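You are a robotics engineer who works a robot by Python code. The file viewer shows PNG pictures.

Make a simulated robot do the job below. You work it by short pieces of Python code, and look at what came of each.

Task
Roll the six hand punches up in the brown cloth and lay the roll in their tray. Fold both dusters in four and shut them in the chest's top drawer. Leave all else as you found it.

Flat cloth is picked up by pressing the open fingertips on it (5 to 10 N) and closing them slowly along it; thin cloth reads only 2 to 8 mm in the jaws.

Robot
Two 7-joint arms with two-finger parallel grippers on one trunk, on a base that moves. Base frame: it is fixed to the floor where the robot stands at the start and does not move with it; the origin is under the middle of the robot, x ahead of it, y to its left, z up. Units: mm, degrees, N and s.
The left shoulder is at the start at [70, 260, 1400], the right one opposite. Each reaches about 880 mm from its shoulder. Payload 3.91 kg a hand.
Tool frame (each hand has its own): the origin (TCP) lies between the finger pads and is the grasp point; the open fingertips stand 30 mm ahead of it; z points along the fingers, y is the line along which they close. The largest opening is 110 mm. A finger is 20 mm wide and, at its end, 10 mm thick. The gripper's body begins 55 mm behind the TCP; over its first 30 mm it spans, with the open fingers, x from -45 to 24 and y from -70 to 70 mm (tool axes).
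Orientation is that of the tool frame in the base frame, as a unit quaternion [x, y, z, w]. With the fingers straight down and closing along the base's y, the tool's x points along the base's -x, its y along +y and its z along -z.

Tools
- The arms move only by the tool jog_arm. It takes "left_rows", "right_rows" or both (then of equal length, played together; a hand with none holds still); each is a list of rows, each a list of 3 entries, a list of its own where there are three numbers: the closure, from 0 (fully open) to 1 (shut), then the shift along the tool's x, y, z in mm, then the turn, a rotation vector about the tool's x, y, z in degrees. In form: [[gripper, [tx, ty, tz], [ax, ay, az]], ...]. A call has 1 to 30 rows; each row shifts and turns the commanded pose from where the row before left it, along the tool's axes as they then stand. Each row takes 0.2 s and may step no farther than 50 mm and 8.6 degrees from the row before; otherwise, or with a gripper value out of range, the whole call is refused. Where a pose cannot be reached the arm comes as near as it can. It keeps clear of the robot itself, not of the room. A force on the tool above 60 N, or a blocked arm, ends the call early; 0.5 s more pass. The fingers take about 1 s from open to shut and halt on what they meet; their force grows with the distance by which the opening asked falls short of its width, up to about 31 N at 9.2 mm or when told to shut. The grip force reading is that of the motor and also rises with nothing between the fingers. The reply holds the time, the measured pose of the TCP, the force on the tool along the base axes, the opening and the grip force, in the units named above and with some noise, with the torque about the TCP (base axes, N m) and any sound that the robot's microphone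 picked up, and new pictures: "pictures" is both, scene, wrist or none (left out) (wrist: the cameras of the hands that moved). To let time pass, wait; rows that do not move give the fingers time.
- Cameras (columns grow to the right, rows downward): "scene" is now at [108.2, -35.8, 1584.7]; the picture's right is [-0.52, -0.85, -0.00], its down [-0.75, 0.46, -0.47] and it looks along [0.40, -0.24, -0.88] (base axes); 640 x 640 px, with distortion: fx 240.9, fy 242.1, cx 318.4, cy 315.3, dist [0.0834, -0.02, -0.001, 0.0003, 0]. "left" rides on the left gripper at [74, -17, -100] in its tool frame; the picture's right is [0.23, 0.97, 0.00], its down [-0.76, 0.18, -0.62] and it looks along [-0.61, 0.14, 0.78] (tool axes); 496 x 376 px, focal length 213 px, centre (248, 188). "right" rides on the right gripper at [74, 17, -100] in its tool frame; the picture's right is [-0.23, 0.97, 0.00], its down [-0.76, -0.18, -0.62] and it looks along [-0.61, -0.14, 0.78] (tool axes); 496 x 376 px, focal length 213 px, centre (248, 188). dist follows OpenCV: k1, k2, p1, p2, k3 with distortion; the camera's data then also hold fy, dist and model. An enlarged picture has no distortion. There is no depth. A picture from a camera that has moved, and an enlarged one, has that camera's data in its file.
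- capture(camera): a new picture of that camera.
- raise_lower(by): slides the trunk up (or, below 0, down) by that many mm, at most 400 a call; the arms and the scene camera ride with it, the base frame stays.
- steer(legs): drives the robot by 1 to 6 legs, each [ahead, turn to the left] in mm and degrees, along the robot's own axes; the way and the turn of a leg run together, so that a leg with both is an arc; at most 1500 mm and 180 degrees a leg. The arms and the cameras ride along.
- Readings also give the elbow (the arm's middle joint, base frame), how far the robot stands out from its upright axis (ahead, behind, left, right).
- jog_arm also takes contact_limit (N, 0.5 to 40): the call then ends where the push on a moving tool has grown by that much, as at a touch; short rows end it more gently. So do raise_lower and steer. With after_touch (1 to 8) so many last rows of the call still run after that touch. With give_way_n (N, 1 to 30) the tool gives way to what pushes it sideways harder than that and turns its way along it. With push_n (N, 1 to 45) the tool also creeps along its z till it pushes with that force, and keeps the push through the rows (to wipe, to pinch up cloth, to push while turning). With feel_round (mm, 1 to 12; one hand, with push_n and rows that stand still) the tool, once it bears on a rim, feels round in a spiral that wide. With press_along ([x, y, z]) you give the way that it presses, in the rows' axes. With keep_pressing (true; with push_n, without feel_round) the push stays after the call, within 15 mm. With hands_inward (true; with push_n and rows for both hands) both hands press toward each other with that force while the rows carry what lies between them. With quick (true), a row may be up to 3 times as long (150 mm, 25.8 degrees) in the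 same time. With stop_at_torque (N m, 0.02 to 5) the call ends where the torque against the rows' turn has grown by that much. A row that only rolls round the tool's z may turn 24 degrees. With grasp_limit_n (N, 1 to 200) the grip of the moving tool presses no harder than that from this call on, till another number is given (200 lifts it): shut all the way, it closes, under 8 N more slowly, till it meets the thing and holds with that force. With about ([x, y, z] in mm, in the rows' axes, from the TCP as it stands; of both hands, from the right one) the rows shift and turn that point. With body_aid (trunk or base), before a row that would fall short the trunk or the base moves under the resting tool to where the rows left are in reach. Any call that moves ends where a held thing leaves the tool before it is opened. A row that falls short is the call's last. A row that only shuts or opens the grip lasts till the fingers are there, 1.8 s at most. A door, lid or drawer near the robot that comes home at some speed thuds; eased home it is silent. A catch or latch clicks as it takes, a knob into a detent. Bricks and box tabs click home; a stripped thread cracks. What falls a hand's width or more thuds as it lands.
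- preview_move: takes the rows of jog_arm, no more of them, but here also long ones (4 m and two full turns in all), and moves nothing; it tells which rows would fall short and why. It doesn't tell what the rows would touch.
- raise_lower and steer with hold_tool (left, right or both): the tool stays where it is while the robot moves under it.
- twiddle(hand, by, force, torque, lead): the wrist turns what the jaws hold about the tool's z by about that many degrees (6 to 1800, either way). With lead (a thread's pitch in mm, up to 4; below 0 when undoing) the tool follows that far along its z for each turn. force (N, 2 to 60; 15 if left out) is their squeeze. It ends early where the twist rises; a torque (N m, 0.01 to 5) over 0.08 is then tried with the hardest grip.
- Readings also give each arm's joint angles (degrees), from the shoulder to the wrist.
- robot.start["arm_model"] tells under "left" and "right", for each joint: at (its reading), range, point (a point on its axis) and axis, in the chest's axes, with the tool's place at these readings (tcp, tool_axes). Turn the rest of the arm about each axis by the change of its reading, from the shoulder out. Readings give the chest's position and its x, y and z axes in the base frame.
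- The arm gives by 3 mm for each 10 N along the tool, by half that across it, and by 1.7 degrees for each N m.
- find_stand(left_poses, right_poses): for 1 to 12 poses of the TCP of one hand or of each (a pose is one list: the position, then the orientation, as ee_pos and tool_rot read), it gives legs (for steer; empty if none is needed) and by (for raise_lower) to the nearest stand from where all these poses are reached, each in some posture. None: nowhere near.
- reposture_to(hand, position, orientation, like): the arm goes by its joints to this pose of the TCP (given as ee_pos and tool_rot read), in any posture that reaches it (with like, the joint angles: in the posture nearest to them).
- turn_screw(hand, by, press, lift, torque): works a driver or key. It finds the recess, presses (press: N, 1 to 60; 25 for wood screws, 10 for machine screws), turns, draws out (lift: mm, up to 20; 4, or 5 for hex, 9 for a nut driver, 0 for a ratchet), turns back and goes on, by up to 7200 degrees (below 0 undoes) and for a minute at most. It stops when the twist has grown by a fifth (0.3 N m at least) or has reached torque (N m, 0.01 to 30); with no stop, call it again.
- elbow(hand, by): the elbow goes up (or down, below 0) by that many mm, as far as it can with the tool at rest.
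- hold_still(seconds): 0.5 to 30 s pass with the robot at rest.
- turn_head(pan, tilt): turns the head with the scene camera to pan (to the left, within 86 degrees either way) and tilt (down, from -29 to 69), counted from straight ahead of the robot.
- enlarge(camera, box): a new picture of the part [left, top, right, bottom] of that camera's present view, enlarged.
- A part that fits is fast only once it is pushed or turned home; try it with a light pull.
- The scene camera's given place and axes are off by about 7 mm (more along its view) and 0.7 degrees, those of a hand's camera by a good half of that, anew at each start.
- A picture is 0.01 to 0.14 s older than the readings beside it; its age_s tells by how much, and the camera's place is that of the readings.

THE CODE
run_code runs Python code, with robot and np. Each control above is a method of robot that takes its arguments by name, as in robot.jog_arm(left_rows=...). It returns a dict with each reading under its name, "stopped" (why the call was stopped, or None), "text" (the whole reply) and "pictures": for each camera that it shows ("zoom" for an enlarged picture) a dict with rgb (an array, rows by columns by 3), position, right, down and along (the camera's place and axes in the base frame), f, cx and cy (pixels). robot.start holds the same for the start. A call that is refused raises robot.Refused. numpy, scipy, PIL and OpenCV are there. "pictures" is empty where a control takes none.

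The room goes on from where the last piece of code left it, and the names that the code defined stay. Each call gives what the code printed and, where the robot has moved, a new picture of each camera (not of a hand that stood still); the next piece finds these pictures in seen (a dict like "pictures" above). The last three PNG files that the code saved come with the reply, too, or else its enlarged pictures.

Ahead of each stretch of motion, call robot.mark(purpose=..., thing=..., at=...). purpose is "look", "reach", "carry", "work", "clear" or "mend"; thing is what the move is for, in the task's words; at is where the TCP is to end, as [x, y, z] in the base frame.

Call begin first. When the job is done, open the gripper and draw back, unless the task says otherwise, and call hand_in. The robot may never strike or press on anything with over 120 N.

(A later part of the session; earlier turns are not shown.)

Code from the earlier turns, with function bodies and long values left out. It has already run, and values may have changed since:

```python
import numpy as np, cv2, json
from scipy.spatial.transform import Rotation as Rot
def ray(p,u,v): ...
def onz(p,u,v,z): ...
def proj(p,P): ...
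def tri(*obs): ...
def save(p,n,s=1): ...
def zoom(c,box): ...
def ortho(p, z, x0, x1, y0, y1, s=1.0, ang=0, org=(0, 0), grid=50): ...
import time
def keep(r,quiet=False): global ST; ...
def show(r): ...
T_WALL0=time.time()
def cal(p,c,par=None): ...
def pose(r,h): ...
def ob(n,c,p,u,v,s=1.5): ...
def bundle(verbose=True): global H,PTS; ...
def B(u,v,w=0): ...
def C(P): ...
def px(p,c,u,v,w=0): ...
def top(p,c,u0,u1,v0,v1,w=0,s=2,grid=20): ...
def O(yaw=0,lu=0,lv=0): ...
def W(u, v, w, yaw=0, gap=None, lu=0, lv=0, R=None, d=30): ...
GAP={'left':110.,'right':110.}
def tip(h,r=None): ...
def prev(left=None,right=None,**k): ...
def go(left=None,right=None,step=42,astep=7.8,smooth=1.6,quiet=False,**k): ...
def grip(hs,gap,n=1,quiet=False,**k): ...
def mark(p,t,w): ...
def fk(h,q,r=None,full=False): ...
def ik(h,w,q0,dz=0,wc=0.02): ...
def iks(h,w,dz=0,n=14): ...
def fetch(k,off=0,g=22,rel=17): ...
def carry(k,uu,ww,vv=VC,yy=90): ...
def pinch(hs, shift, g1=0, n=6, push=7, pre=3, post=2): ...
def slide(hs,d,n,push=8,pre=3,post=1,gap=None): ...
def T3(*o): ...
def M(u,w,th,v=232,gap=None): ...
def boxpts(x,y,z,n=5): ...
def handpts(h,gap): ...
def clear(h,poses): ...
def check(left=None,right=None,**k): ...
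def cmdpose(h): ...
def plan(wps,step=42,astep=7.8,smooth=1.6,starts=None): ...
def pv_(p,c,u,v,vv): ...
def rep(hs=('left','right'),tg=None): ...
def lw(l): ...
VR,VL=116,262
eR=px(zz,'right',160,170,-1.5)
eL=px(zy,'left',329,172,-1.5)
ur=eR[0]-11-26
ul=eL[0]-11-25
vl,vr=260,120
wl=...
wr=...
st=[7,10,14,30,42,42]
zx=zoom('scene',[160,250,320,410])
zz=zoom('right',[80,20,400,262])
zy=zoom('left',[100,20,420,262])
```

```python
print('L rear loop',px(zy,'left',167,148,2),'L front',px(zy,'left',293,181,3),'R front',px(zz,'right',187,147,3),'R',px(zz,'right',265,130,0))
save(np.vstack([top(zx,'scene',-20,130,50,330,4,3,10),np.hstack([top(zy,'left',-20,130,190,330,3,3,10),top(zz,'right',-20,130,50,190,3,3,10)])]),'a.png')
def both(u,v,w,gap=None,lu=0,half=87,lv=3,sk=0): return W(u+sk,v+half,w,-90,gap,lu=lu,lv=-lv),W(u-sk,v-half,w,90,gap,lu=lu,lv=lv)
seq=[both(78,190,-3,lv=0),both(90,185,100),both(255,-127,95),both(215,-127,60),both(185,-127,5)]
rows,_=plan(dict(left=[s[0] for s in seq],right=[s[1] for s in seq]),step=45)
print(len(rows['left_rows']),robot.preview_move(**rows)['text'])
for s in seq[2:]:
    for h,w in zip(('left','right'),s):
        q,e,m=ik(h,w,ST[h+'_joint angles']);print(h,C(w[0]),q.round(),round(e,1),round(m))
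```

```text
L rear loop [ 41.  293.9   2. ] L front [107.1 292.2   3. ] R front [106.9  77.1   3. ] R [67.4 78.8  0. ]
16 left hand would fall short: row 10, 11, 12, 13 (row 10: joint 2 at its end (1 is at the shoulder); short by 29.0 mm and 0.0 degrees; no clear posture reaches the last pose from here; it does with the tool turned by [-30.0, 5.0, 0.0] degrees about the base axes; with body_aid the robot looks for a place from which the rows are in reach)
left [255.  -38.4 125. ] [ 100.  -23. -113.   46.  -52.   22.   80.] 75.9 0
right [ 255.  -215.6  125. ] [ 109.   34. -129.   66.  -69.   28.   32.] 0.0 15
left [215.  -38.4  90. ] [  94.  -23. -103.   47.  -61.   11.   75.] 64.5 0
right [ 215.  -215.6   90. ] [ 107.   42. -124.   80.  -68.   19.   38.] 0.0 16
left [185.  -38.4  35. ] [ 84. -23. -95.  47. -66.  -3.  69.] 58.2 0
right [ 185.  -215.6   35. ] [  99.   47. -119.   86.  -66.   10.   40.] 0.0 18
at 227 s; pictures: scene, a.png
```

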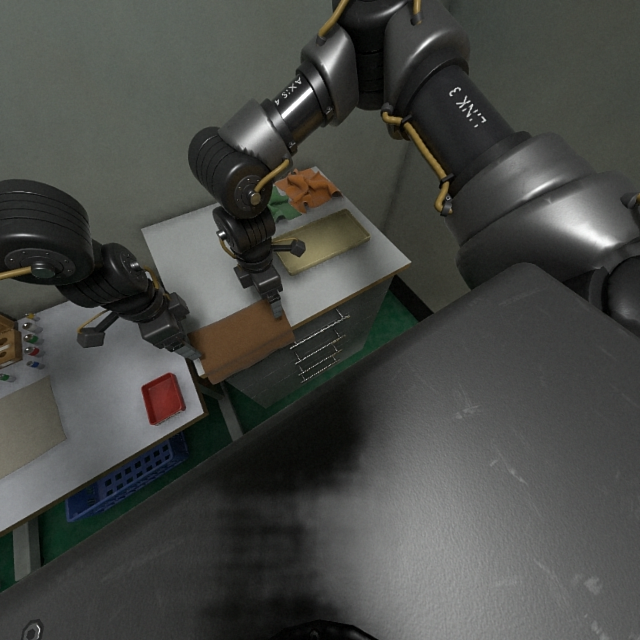

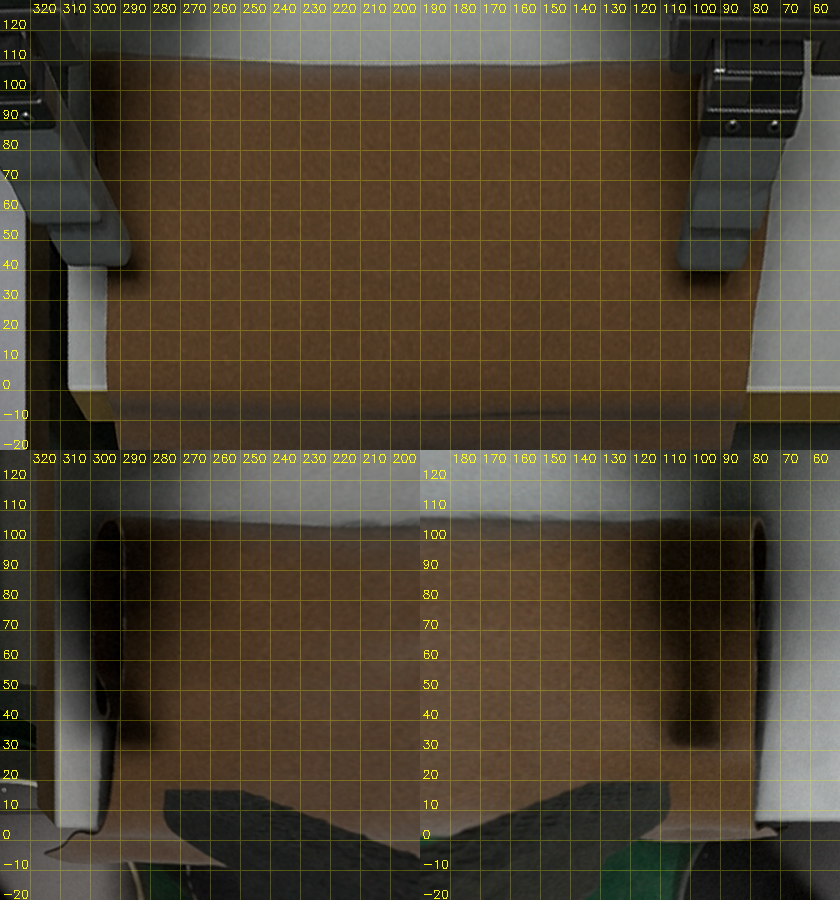

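```python
for lv,lu in ((20,0),(30,0),(30,10),(35,10),(40,5),(25,15)):
    q=np.array(ST['left_joint angles']);out=[]
    for u,v,w in ((120,200,90),(180,80,95),(240,-40,90),(215,-40,55),(188,-40,6)):
        q,e,m=ik('left',W(u,v,w,-90,lu=lu,lv=-lv),q);out.append((round(e),round(m)))
    seqL=[W(78,277,-3,-90),W(90,272,100,-90,lv=-10),W(240,-40,90,-90,lu=lu,lv=-lv),W(215,-40,55,-90,lu=lu,lv=-lv),W(188,-40,6,-90,lu=lu,lv=-lv)]
    seqR=[W(78,100,-3,90),W(90,98,100,90,lv=10),W(240,-212,90,90,lu=lu,lv=15),W(215,-212,55,90,lu=lu,lv=15),W(188,-212,6,90,lu=lu,lv=15)]
    rows,_=plan(dict(left=seqL,right=seqR),step=45)
    print(lv,lu,out,q.round(),robot.preview_move(**rows)['text'][:150])
```

```text
20 0 [(0, 28), (0, 18), (30, 0), (24, 0), (18, 0)] [  87.  -23. -107.   45.  -52.   15.   75.] left hand would fall short: row 11, 12 (row 11: joint 2 at its end (1 is at the shoulder); short by 15.0 mm and 0.0 degrees; no clear posture reaches 
30 0 [(0, 31), (0, 26), (7, 0), (1, 0), (0, 2)] [  84.  -21. -103.   43.  -50.   17.   70.] every row is in reach
30 10 [(0, 30), (0, 28), (0, 2), (0, 5), (0, 7)] [ 79. -16. -92.  55. -53.  -6.  63.] every row is in reach
35 10 [(0, 29), (0, 31), (0, 6), (0, 9), (0, 11)] [ 77. -12. -89.  59. -50.  -7.  60.] every row is in reach
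40 5 [(0, 32), (0, 33), (0, 8), (0, 10), (0, 12)] [ 76. -11. -89.  57. -47.   1.  60.] every row is in reach
25 15 [(0, 27), (0, 24), (0, 0), (0, 3), (0, 5)] [ 79. -18. -91.  55. -57. -14.  63.] every row is in reach
at 227 s; pictures: scene
```

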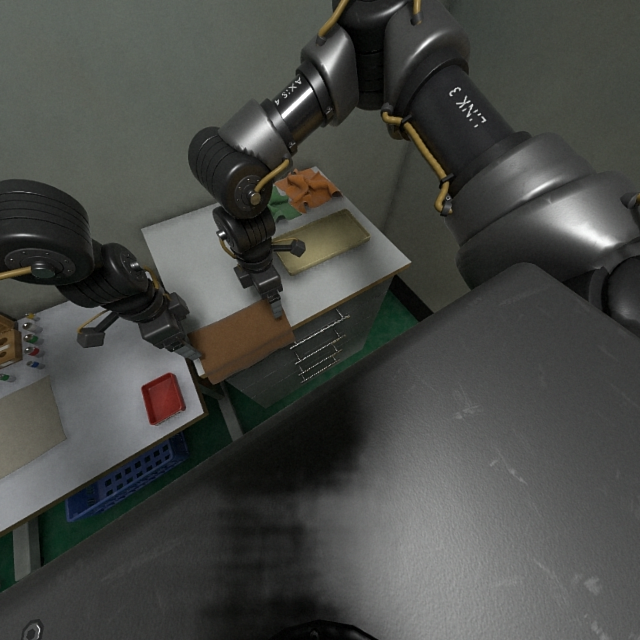

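```python
def ik2(h,w,q0,turn=0,dz=0,fwd=0):
    global ST
    keepST=ST;r=dict(ST);Rz=Rot.from_euler('z',turn,degrees=True).as_matrix()
    A=Rz@np.array(ST['chest axes']).T;r['chest axes']=A.T;r['chest position']=np.array(ST['chest position'])+[0,0,dz]+fwd*A[:,0];ST=r
    try: return ik(h,w,q0)
    finally: ST=keepST
for turn in (-12,-17,-22):
    for h,seq in (('left',[W(75,274,-3,-90),W(90,272,100,-90,lv=-5),W(238,-42,90,-90,lu=8,lv=-10),W(188,-42,3,-90,lv=-10)]),('right',[W(75,100,-3,90),W(90,98,100,90,lv=5),W(238,-212,90,90,lu=8,lv=5),W(188,-212,3,90,lv=5)])):
        q=np.array(ST[h+'_joint angles']);out=[]
        for w in seq: q,e,m=ik2(h,w,q,turn);out.append((round(e),round(m)))
        print(turn,h,out,q.round())
```

```text
-12 left [(0, 21), (0, 18), (0, 2), (0, 2)] [  92.  -21. -118.   43.  -60.   24.   82.]
-12 right [(0, 20), (0, 24), (0, 20), (0, 20)] [  97.   25. -120.   68.  -64.   20.   33.]
-17 left [(0, 17), (0, 13), (0, 12), (0, 12)] [  92.  -11. -112.   54.  -62.   16.   86.]
-17 right [(0, 14), (0, 19), (0, 20), (0, 20)] [  96.   16. -121.   58.  -64.   24.   29.]
-22 left [(0, 12), (0, 8), (0, 21), (0, 21)] [  93.   -2. -111.   65.  -62.   12.   91.]
-22 right [(0, 8), (0, 13), (0, 21), (0, 20)] [  94.    5. -125.   46.  -64.   31.   25.]
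at 227 s; pictures: none, as the robot has not moved
```

```python
mark('reach','roll',W(74,96,-3,90))
r=keep(robot.steer(legs=[[0,-17]],hold_tool='both'),True);rep();print(ST['robot x, y, heading'])
go([W(74,277,12,-90,84),W(74,277,0,-90,84)],[W(74,96,12,90,84),W(74,96,0,90,84)],step=[25,10],smooth=1.2)
pinch(['left','right'],dict(left=(0,-5,0),right=(0,5,0)),n=12,push=5,pre=3,post=3)
zx=zoom('scene',[120,250,300,430]);zz=zoom('right',[120,40,360,222]);zy=zoom('left',[140,40,380,222])
```

```text
t 230.3 stopped: None []
  left tip [ 76.7 285.8  39.8]  F [ 0.2  0.2 -0.2] gap 95.5 gf 0.1 elb [131. 506. 427.] q [ 106.   33. -117.  132.  -66.   -3.  111.]
  right tip [77.  97.5 40.2]  F [ 0.3 -0.1  0. ] gap 96.3 gf 0.1 elb [  -7. -118.  423.] q [ 103.   -6. -112.   95.  -64.   11.   85.]
[101.8, -6.0, -27.2]
t 231.5 stopped: None []
  left tip [ 74.1 277.3  -0.3]  err [ 0.1  0.2 -0.3] F [0.5 0.2 0.2] gap 83.5 gf 0.0 elb [143. 476. 396.] q [ 100.   29. -119.  128.  -66.   -7.  111.]
  right tip [74.2 96.3  0.3]  err [0.3 0.2 0.3] F [ 0.1 -0.2  0.5] gap 84.2 gf 0.1 elb [  -2. -107.  394.] q [  99.   -8. -115.   92.  -64.    8.   84.]
t 235.6 stopped: None []
  left tip [ 73.3 271.9  -3.2]  F [-0.6 -0.7  6.2] gap 8.2 gf 22.4 elb [144. 470. 392.] q [  99.   28. -118.  127.  -66.   -7.  111.]
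  right tip [ 73.3 101.2  -3.1]  F [0.1 0.1 4.8] gap 7.4 gf 29.5 elb [  -1. -100.  391.] q [  98.   -9. -115.   92.  -64.    8.   84.]
at 236 s; pictures: scene, right, left, 349_zoom.png, 350_zoom.png, 351_zoom.png
```

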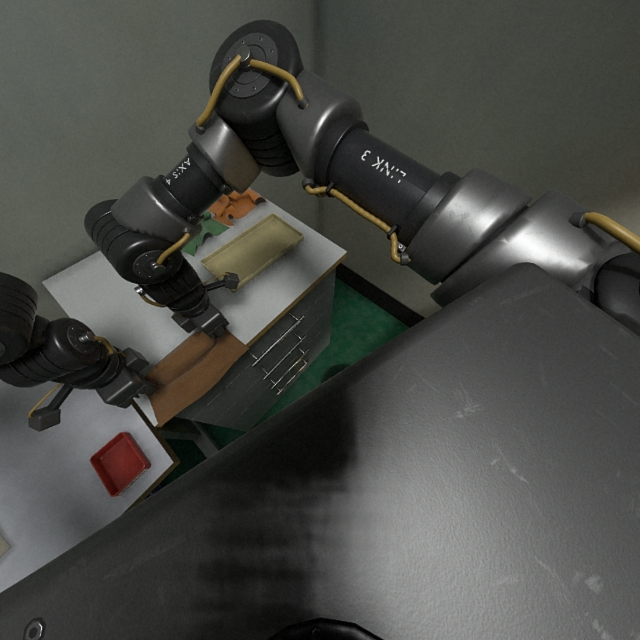

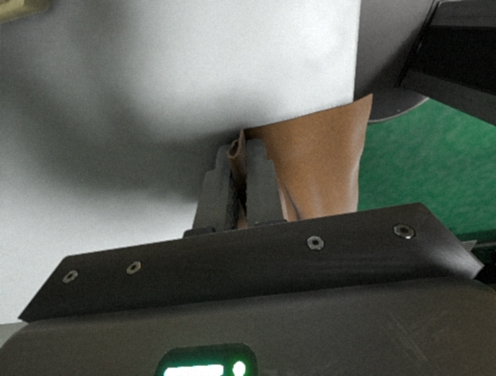

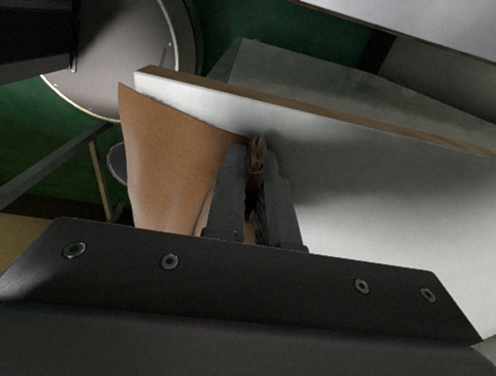

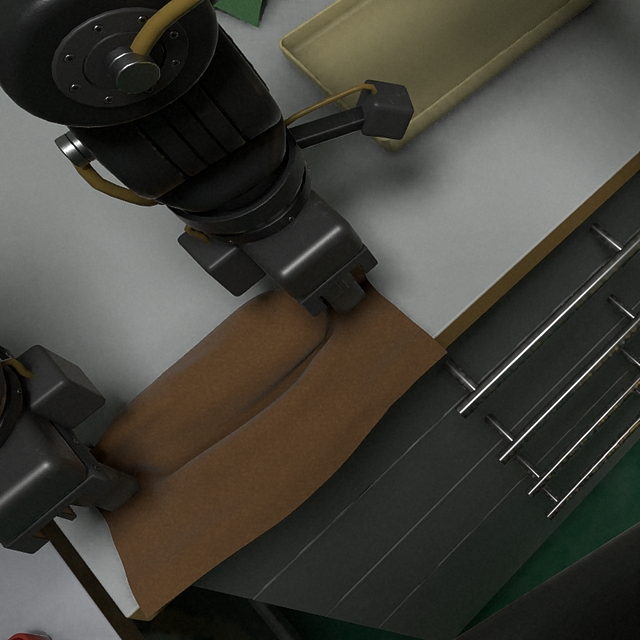

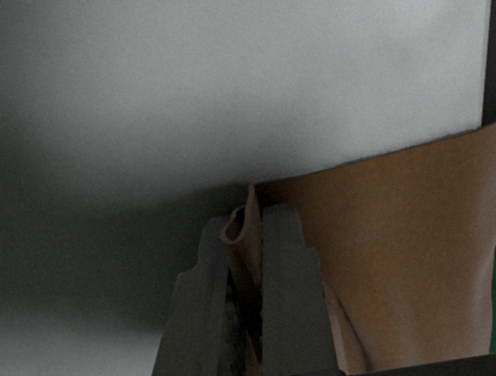

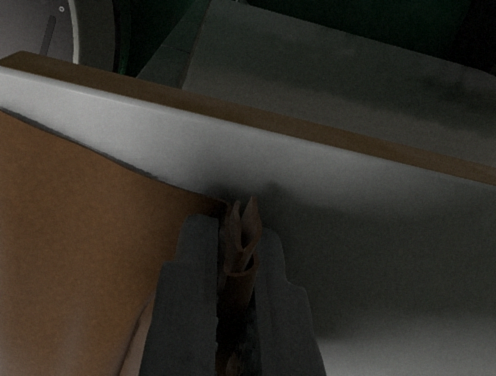

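```python
mark('carry','roll',W(188,-212,3,90))
go([W(84,271,6,-90,lv=-1),W(110,271,24,-90,lv=-2)],[W(84,102,6,90,lv=1),W(110,102,24,90,lv=2)],step=8)
print(ST['left_contact_force'],ST['right_contact_force'])
zx=zoom('scene',[120,250,300,430]);zz=zoom('right',[120,40,360,222]);zy=zoom('left',[140,40,380,222])
```

```text
t 237.6 stopped: None []
  left tip [111.  271.5  24. ]  err [ 0.9  0.5 -0. ] F [-0.1 -0.9 -2.2] gap 7.4 gf 21.1 elb [137. 497. 410.] q [ 103.   32. -116.  123.  -66.   -2.  104.]
  right tip [110.4 102.   24.2]  err [ 0.5 -0.1  0.2] F [-0.   1.1 -1.8] gap 7.4 gf 28.5 elb [  -3. -101.  405.] q [ 100.   -9. -113.   84.  -64.   13.   78.]
[-0.3, -0.9, -2.2] [0.2, 1.1, -1.8]
at 238 s; pictures: scene, right, left, 354_zoom.png, 355_zoom.png, 356_zoom.png
```

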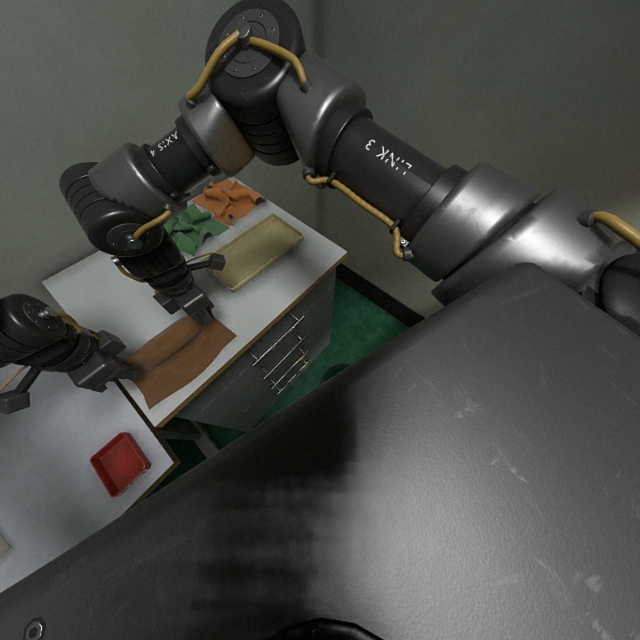

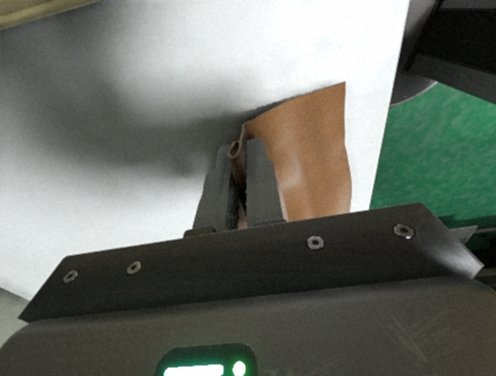

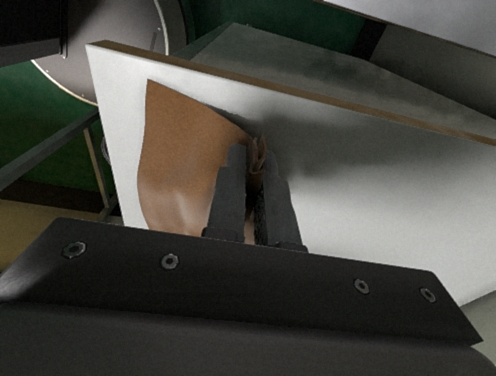

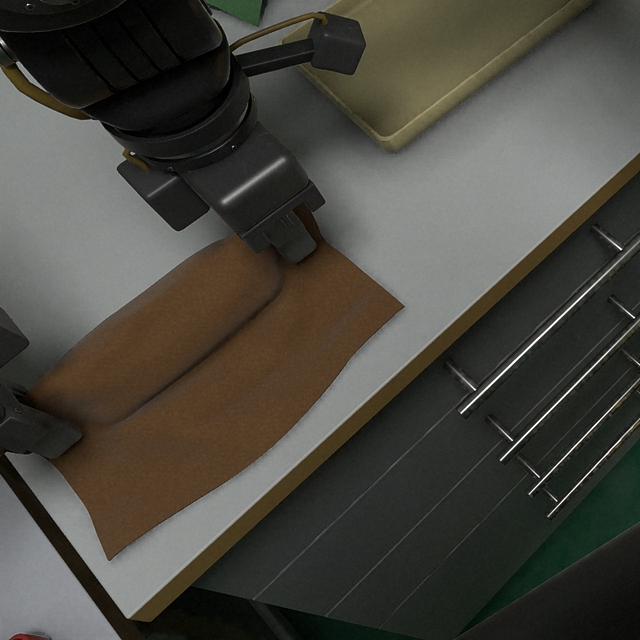

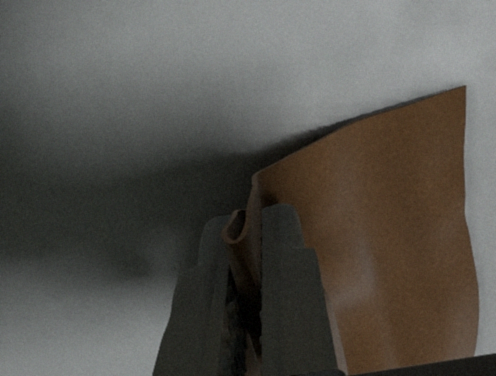

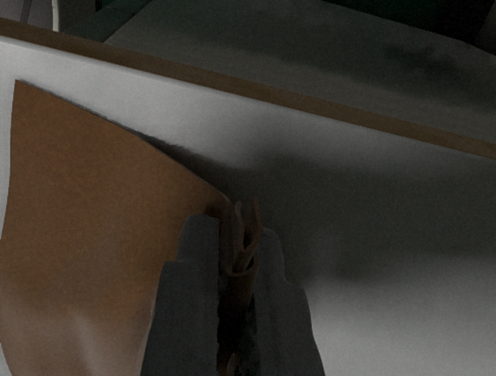

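```python
def both(u,v,w,gap=None,lu=0,lvl=8,lvr=6,sk=0,half=84.5): return W(u+sk,v+half,w,-90,gap,lu=lu,lv=-lvl),W(u-sk,v-half,w,90,gap,lu=lu,lv=lvr)
seq=[both(130,184,70,lvl=4,lvr=4),both(165,130,108,lu=5,lvl=6),both(240,-127,108,lu=14,sk=2)]
wl,wr=[s[0] for s in seq],[s[1] for s in seq]
check(wl,wr,step=24,smooth=2.5)
go(wl,wr,step=24,smooth=2.5)
zx=zoom('scene',[160,170,340,350]);zz=zoom('right',[100,0,400,227]);zy=zoom('left',[100,0,400,227])
```

```text
left near: {}
  right near: {}
19 rows: every row is in reach
t 242.7 stopped: None []
  left tip [243.2 -41.6 108. ]  err [1.2 0.9 0. ] F [-0.1 -1.3 -2.3] gap 7.4 gf 20.7 elb [ 81. 218. 431.] q [ 105.  -12. -115.   57.  -64.   14.   89.]
  right tip [ 239.3 -211.1  108.3]  err [1.  0.4 0.2] F [-0.4  0.6 -2.3] gap 7.4 gf 28.6 elb [ -70. -281.  445.] q [ 108.   20. -123.   69.  -54.   22.   37.]
at 243 s; pictures: scene, right, left, 360_zoom.png, 361_zoom.png, 362_zoom.png
```

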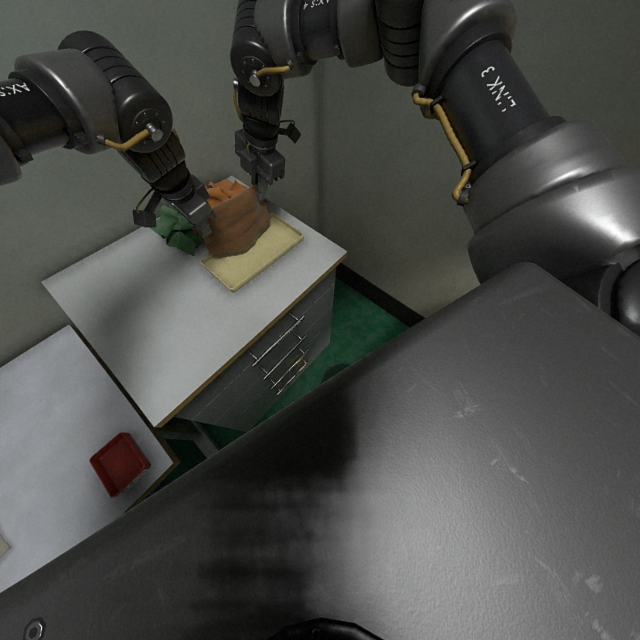

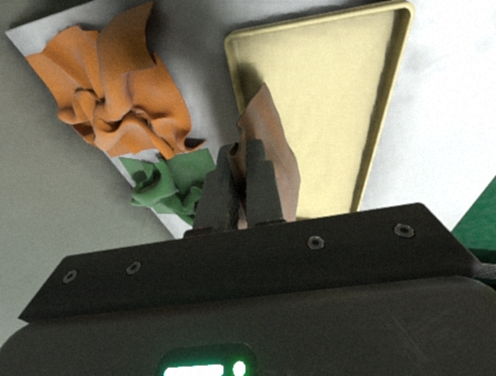

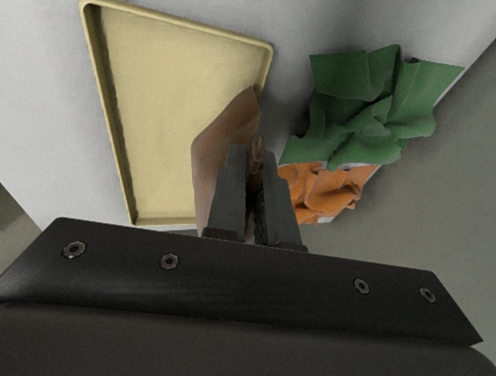

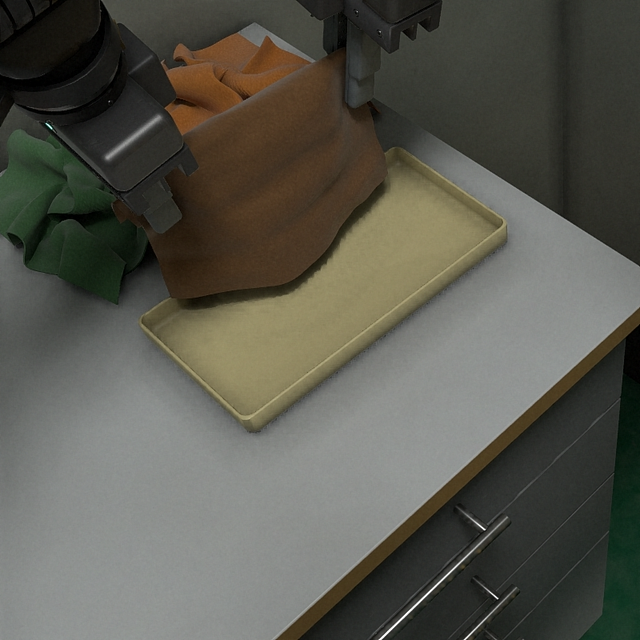

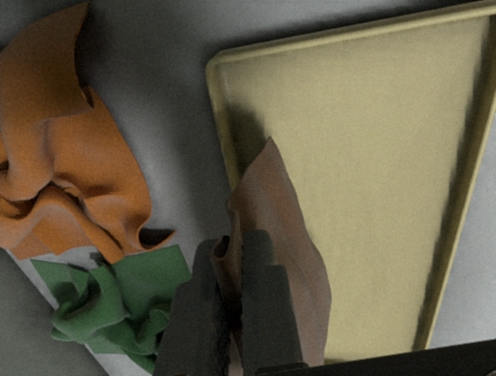

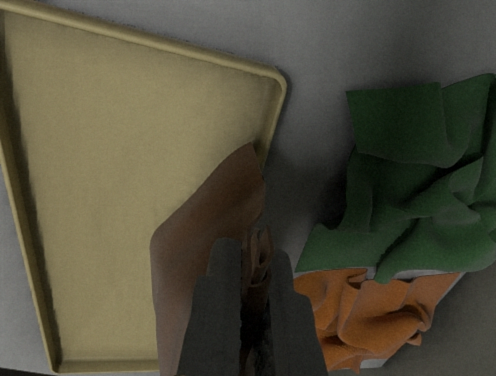

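```python
print(T3(('scene',zx,174,297),('left',zy,252,141)),T3(('scene',zx,386,178),('right',zz,271,136)),T3(('scene',zx,298,278),('left',zy,151,238)))
print('tray',[px(zx,'scene',*uv,16) for uv in ((141,320),(249,418),(505,223),(397,148))],px(zy,'left',284,76,16),px(zz,'right',211,58,16))
SD=dict(zx=zx,zy=zy,zz=zz)
```

```text
(array([259. , -26. ,  28.1]), [1.1, 1.1]) (array([ 238.4, -225.5,   23. ]), [0.2, 0.2]) (array([ 211. , -103.8,   17.3]), [2.8, 2.8])
tray [array([272.4,   0.1,  16. ]), array([138.1,   3.1,  16. ]), array([ 132.6, -258. ,   16. ]), array([ 265.3, -262.1,   16. ])] [271.    4.3  16. ] [ 264.1 -264.1   16. ]
at 243 s; pictures: none, as the robot has not moved
```

```python
seq=[both(u,-128,w,lu=l,sk=2) for u,w,l in ((264,106,20),(261,90,20),(234,79,17),(200,61,13),(176,36,8),(170,18,4))]
wl,wr=[s[0] for s in seq],[s[1] for s in seq]
check(wl,wr,step=16)
mark('carry','roll',wr[-1])
go(wl,wr,step=16)
zx=zoom('scene',[170,190,330,350]);zz=zoom('right',[100,0,400,227]);zy=zoom('left',[100,0,400,227])
```

```text
left near: {('fin', 'tray'): (-1, 12), ('fin', 'top'): (18, 12)}
  right near: {('fin', 'tray'): (-1, 12), ('fin', 'top'): (19, 12)}
12 rows: every row is in reach
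t 246.0 stopped: None []
  left tip [171.7 -44.3  17.7]  err [-0.3 -0.8 -0.3] F [-0.  -0.8 -2.3] gap 7.4 gf 20.8 elb [ 91. 218. 378.] q [  96.  -11. -114.   63.  -62.   12.   94.]
  right tip [ 167.4 -212.1   18.5]  err [-0.7  0.5  0.5] F [ 0.   0.4 -1.9] gap 7.4 gf 28.7 elb [ -71. -297.  405.] q [ 102.   22. -126.   76.  -55.   20.   40.]
at 246 s; pictures: scene, right, left, 366_zoom.png, 367_zoom.png, 368_zoom.png
```

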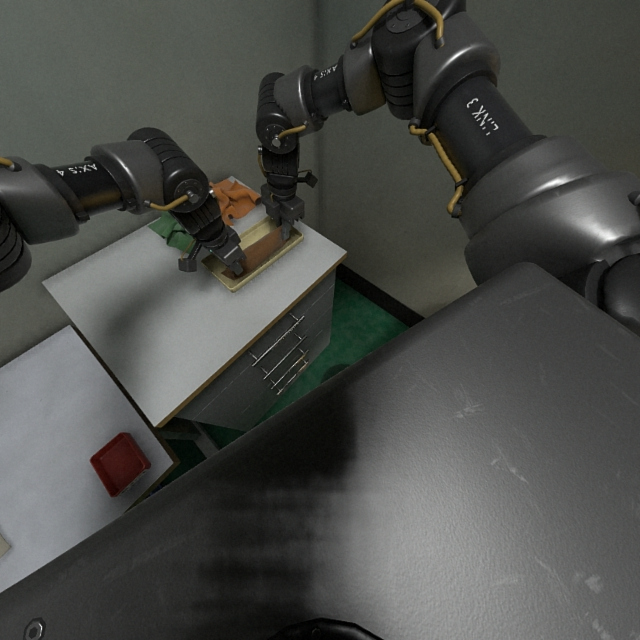

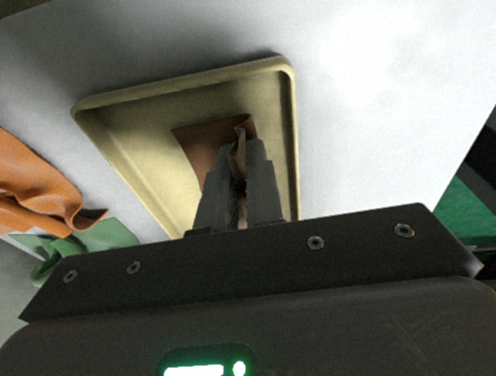

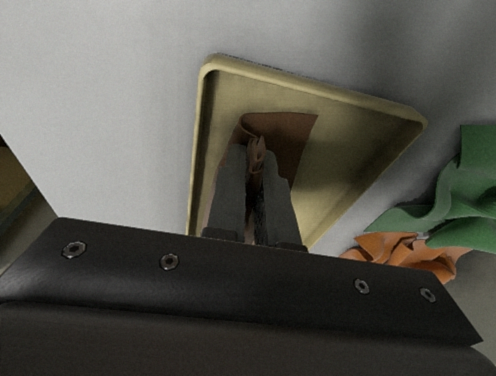

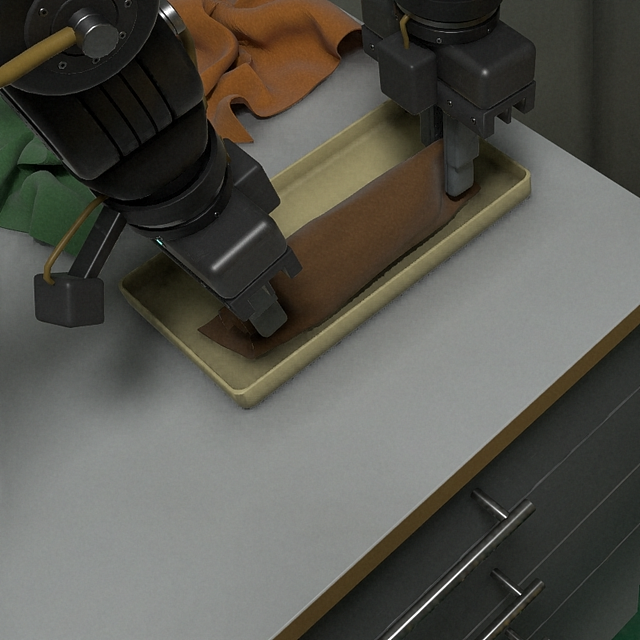

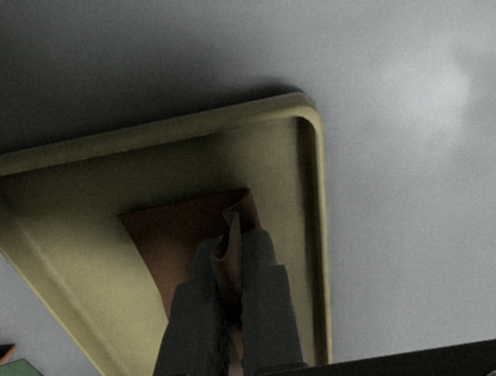

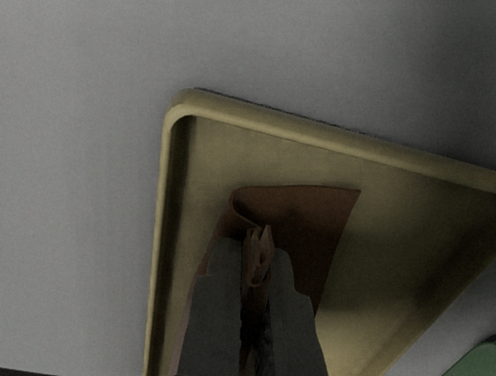

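```python
seq=[both(u,-128,w,lu=l,sk=1.5,half=hf,lvl=9) for u,w,l,hf in ((170,10,2,85),(174,7,-6,86),(183,7,-18,87))]
wl,wr=[s[0] for s in seq],[s[1] for s in seq]
rows,_=plan(dict(left=wl,right=wr),step=5,astep=5);t=robot.preview_move(**rows)['text'];print(t)
if 'every row' not in t:
    seq[-1]=both(180,-128,7,lu=-11,sk=1.5,half=87,lvl=14);wl,wr=[s[0] for s in seq],[s[1] for s in seq]
go(wl,wr,step=5,astep=5)
zx=zoom('scene',[170,190,330,350]);zz=zoom('right',[100,0,400,227]);zy=zoom('left',[100,0,400,227])
```

```text
right hand would fall short: row 8 (row 8: joint 3 at its end (1 is at the shoulder); short by 4.0 mm and 3.0 degrees; another posture of the arm reaches the last pose; with body_aid the robot looks for a place from which the rows are in reach)
t 247.7 stopped: None []
  left tip [181.1 -41.6   7.9]  err [-0.4 -0.6  0.9] F [-0.4 -5.1 -1.1] gap 7.4 gf 20.4 elb [ 99. 229. 349.] q [  92.   -9. -114.   49.  -59.   30.   84.]
  right tip [ 178.7 -212.7    8. ]  err [0.2 2.2 1. ] F [ 0.3  4.9 -0.2] gap 7.4 gf 28.3 elb [ -14. -188.  356.] q [  94.    3. -141.   38.  -67.   51.   22.]
at 248 s; pictures: scene, right, left, 372_zoom.png, 373_zoom.png, 374_zoom.png
```

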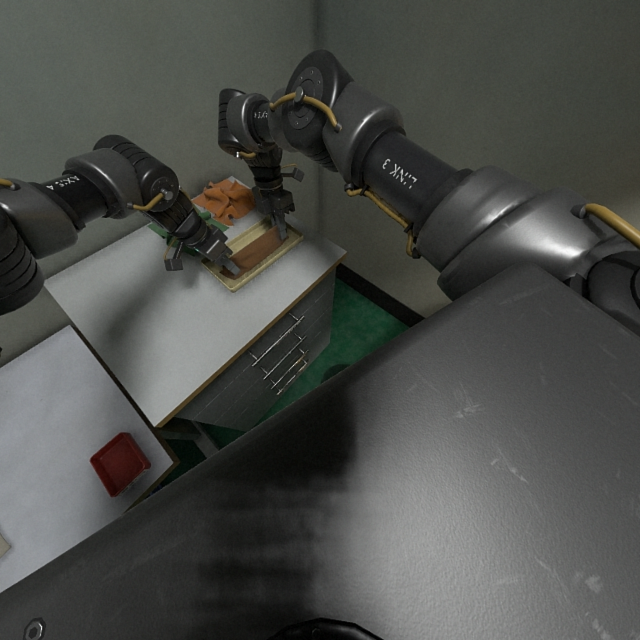

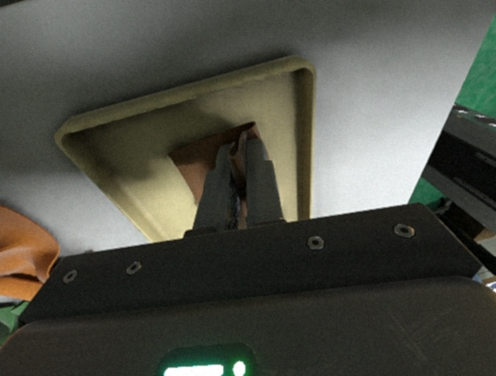

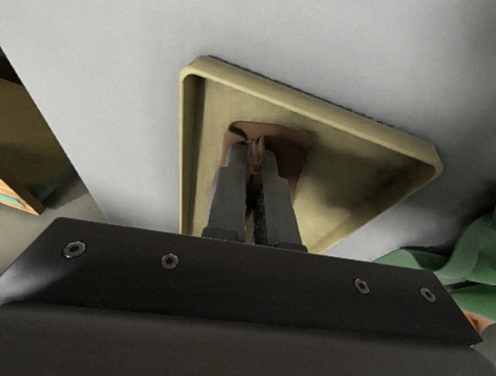

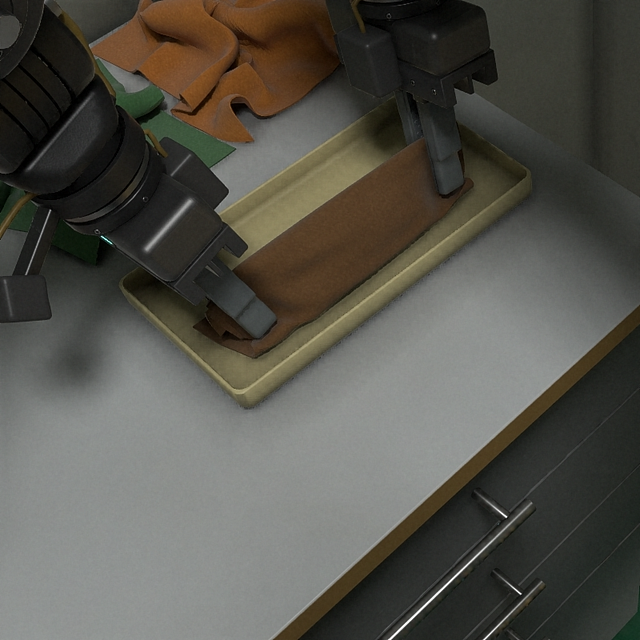

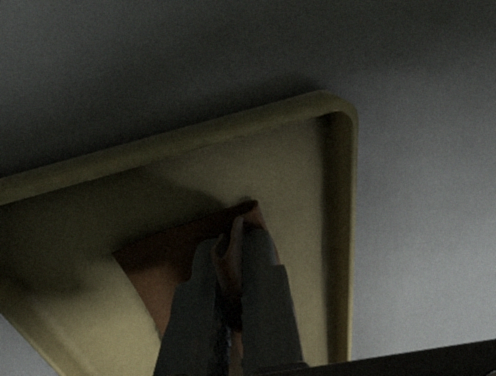

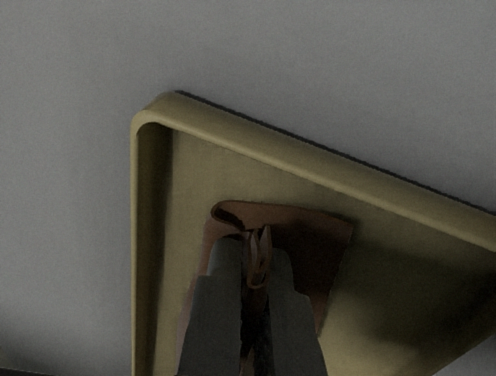

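```python
mark('clear','roll',W(170,-260,110,90))
r=keep(robot.jog_arm(left_rows=[[1-g/110,[0,0,0],[0,0,0]] for g in (13,22,32,40)],right_rows=[[1-g/110,[0,0,0],[0,0,0]] for g in (13,22,32,40)]),True);GAP.update(left=40,right=40)
wl=[W(186,-32,50,-90,40,lu=-6,lv=-14),W(185,75,105,-90,40,lu=5,lv=-25)]
wr=[W(184,-219,50,90,40,lu=-6,lv=6),W(185,-265,105,90,40,lu=10,lv=18)]
check(wl,wr,step=[20,40])
go(wl,wr,step=[20,40])
zx=zoom('scene',[190,200,320,310]);zz=zoom('right',[140,40,400,237]);zy=zoom('left',[140,70,380,252])
```

```text
left near: {('fin', 'top'): (10, 1), ('fin', 'tray'): (-10, 1)}
  right near: {('fin', 'top'): (11, 1), ('fin', 'tray'): (-9, 1)}
7 rows: every row is in reach
t 271.3 stopped: None []
  left tip [186.1  78.  103. ]  err [ 1.2  3.1 -2. ] F [0.4 0.2 0.2] gap 40.2 gf 0.0 elb [144. 436. 408.] q [ 100.   23. -102.  102.  -55.    1.   95.]
  right tip [ 184.4 -268.5  103.2]  err [-0.6 -3.6 -1.8] F [ 0.3 -0.5 -0.4] gap 40.2 gf 0.0 elb [-111. -342.  417.] q [ 104.   32. -116.   66.  -60.   32.   23.]
at 271 s; pictures: scene, right, left, 379_zoom.png, 380_zoom.png, 381_zoom.png
```

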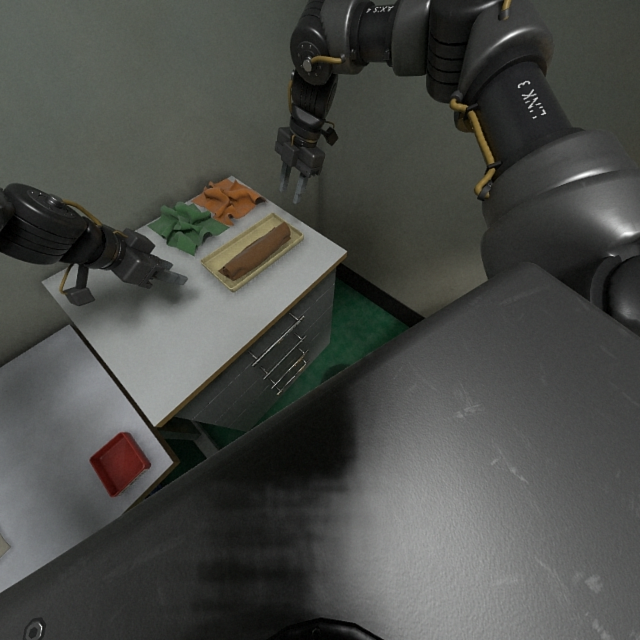

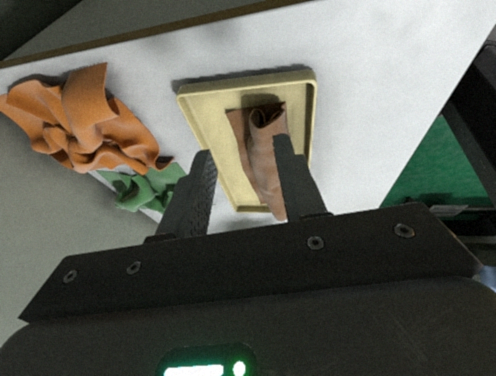

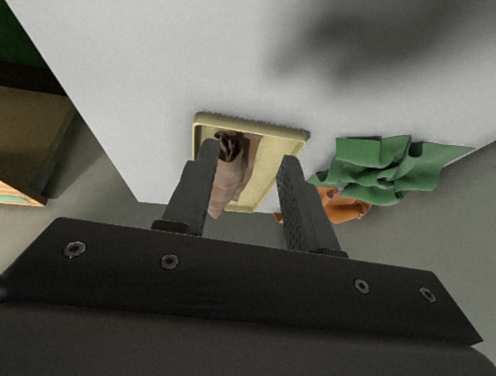

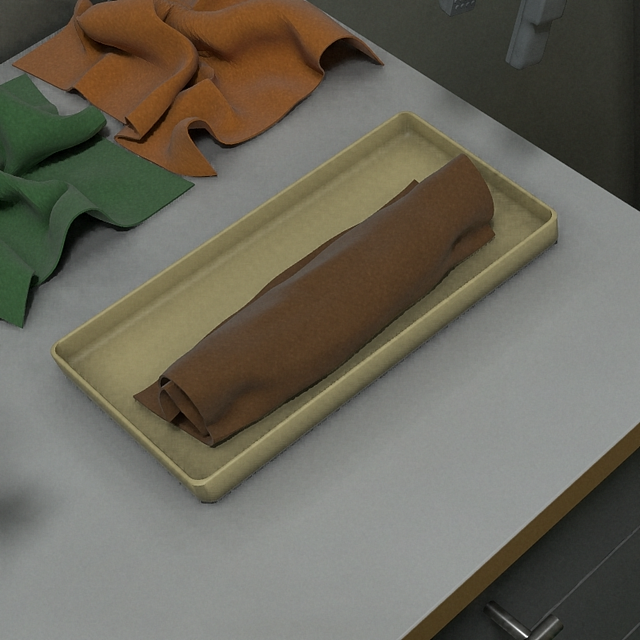

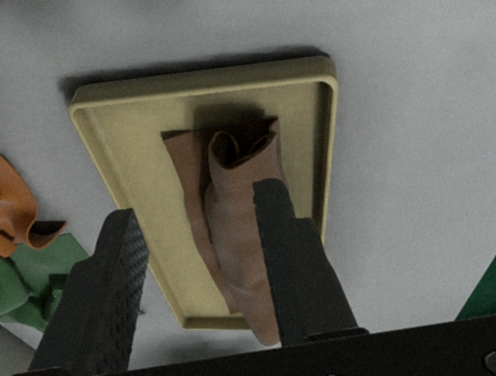

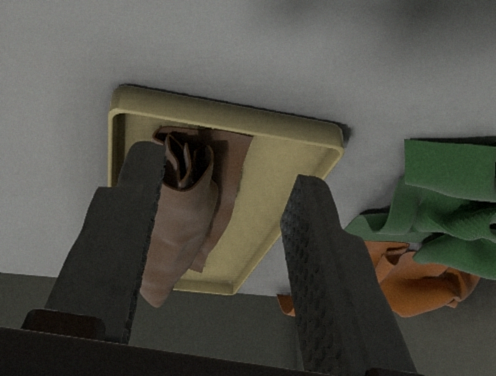

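```python
g1=zoom('scene',[143,185,233,275]);o1=zoom('scene',[185,160,275,250])
save(g1,'a.png',1.5);save(o1,'b.png',1.5)
gl=zoom('left',[300,120,490,230]);orr=zoom('right',[0,50,200,220])
save(np.vstack([cv2.resize(gl['rgb'],None,fx=2,fy=2),cv2.resize(orr['rgb'],None,fx=2,fy=2)]),'c.png')
print(gl['rgb'].shape,(time.time()-T_WALL0)/60)
```

```text
(376, 496, 3) 52.628132768472035
at 271 s; pictures: a.png, b.png, c.png
```

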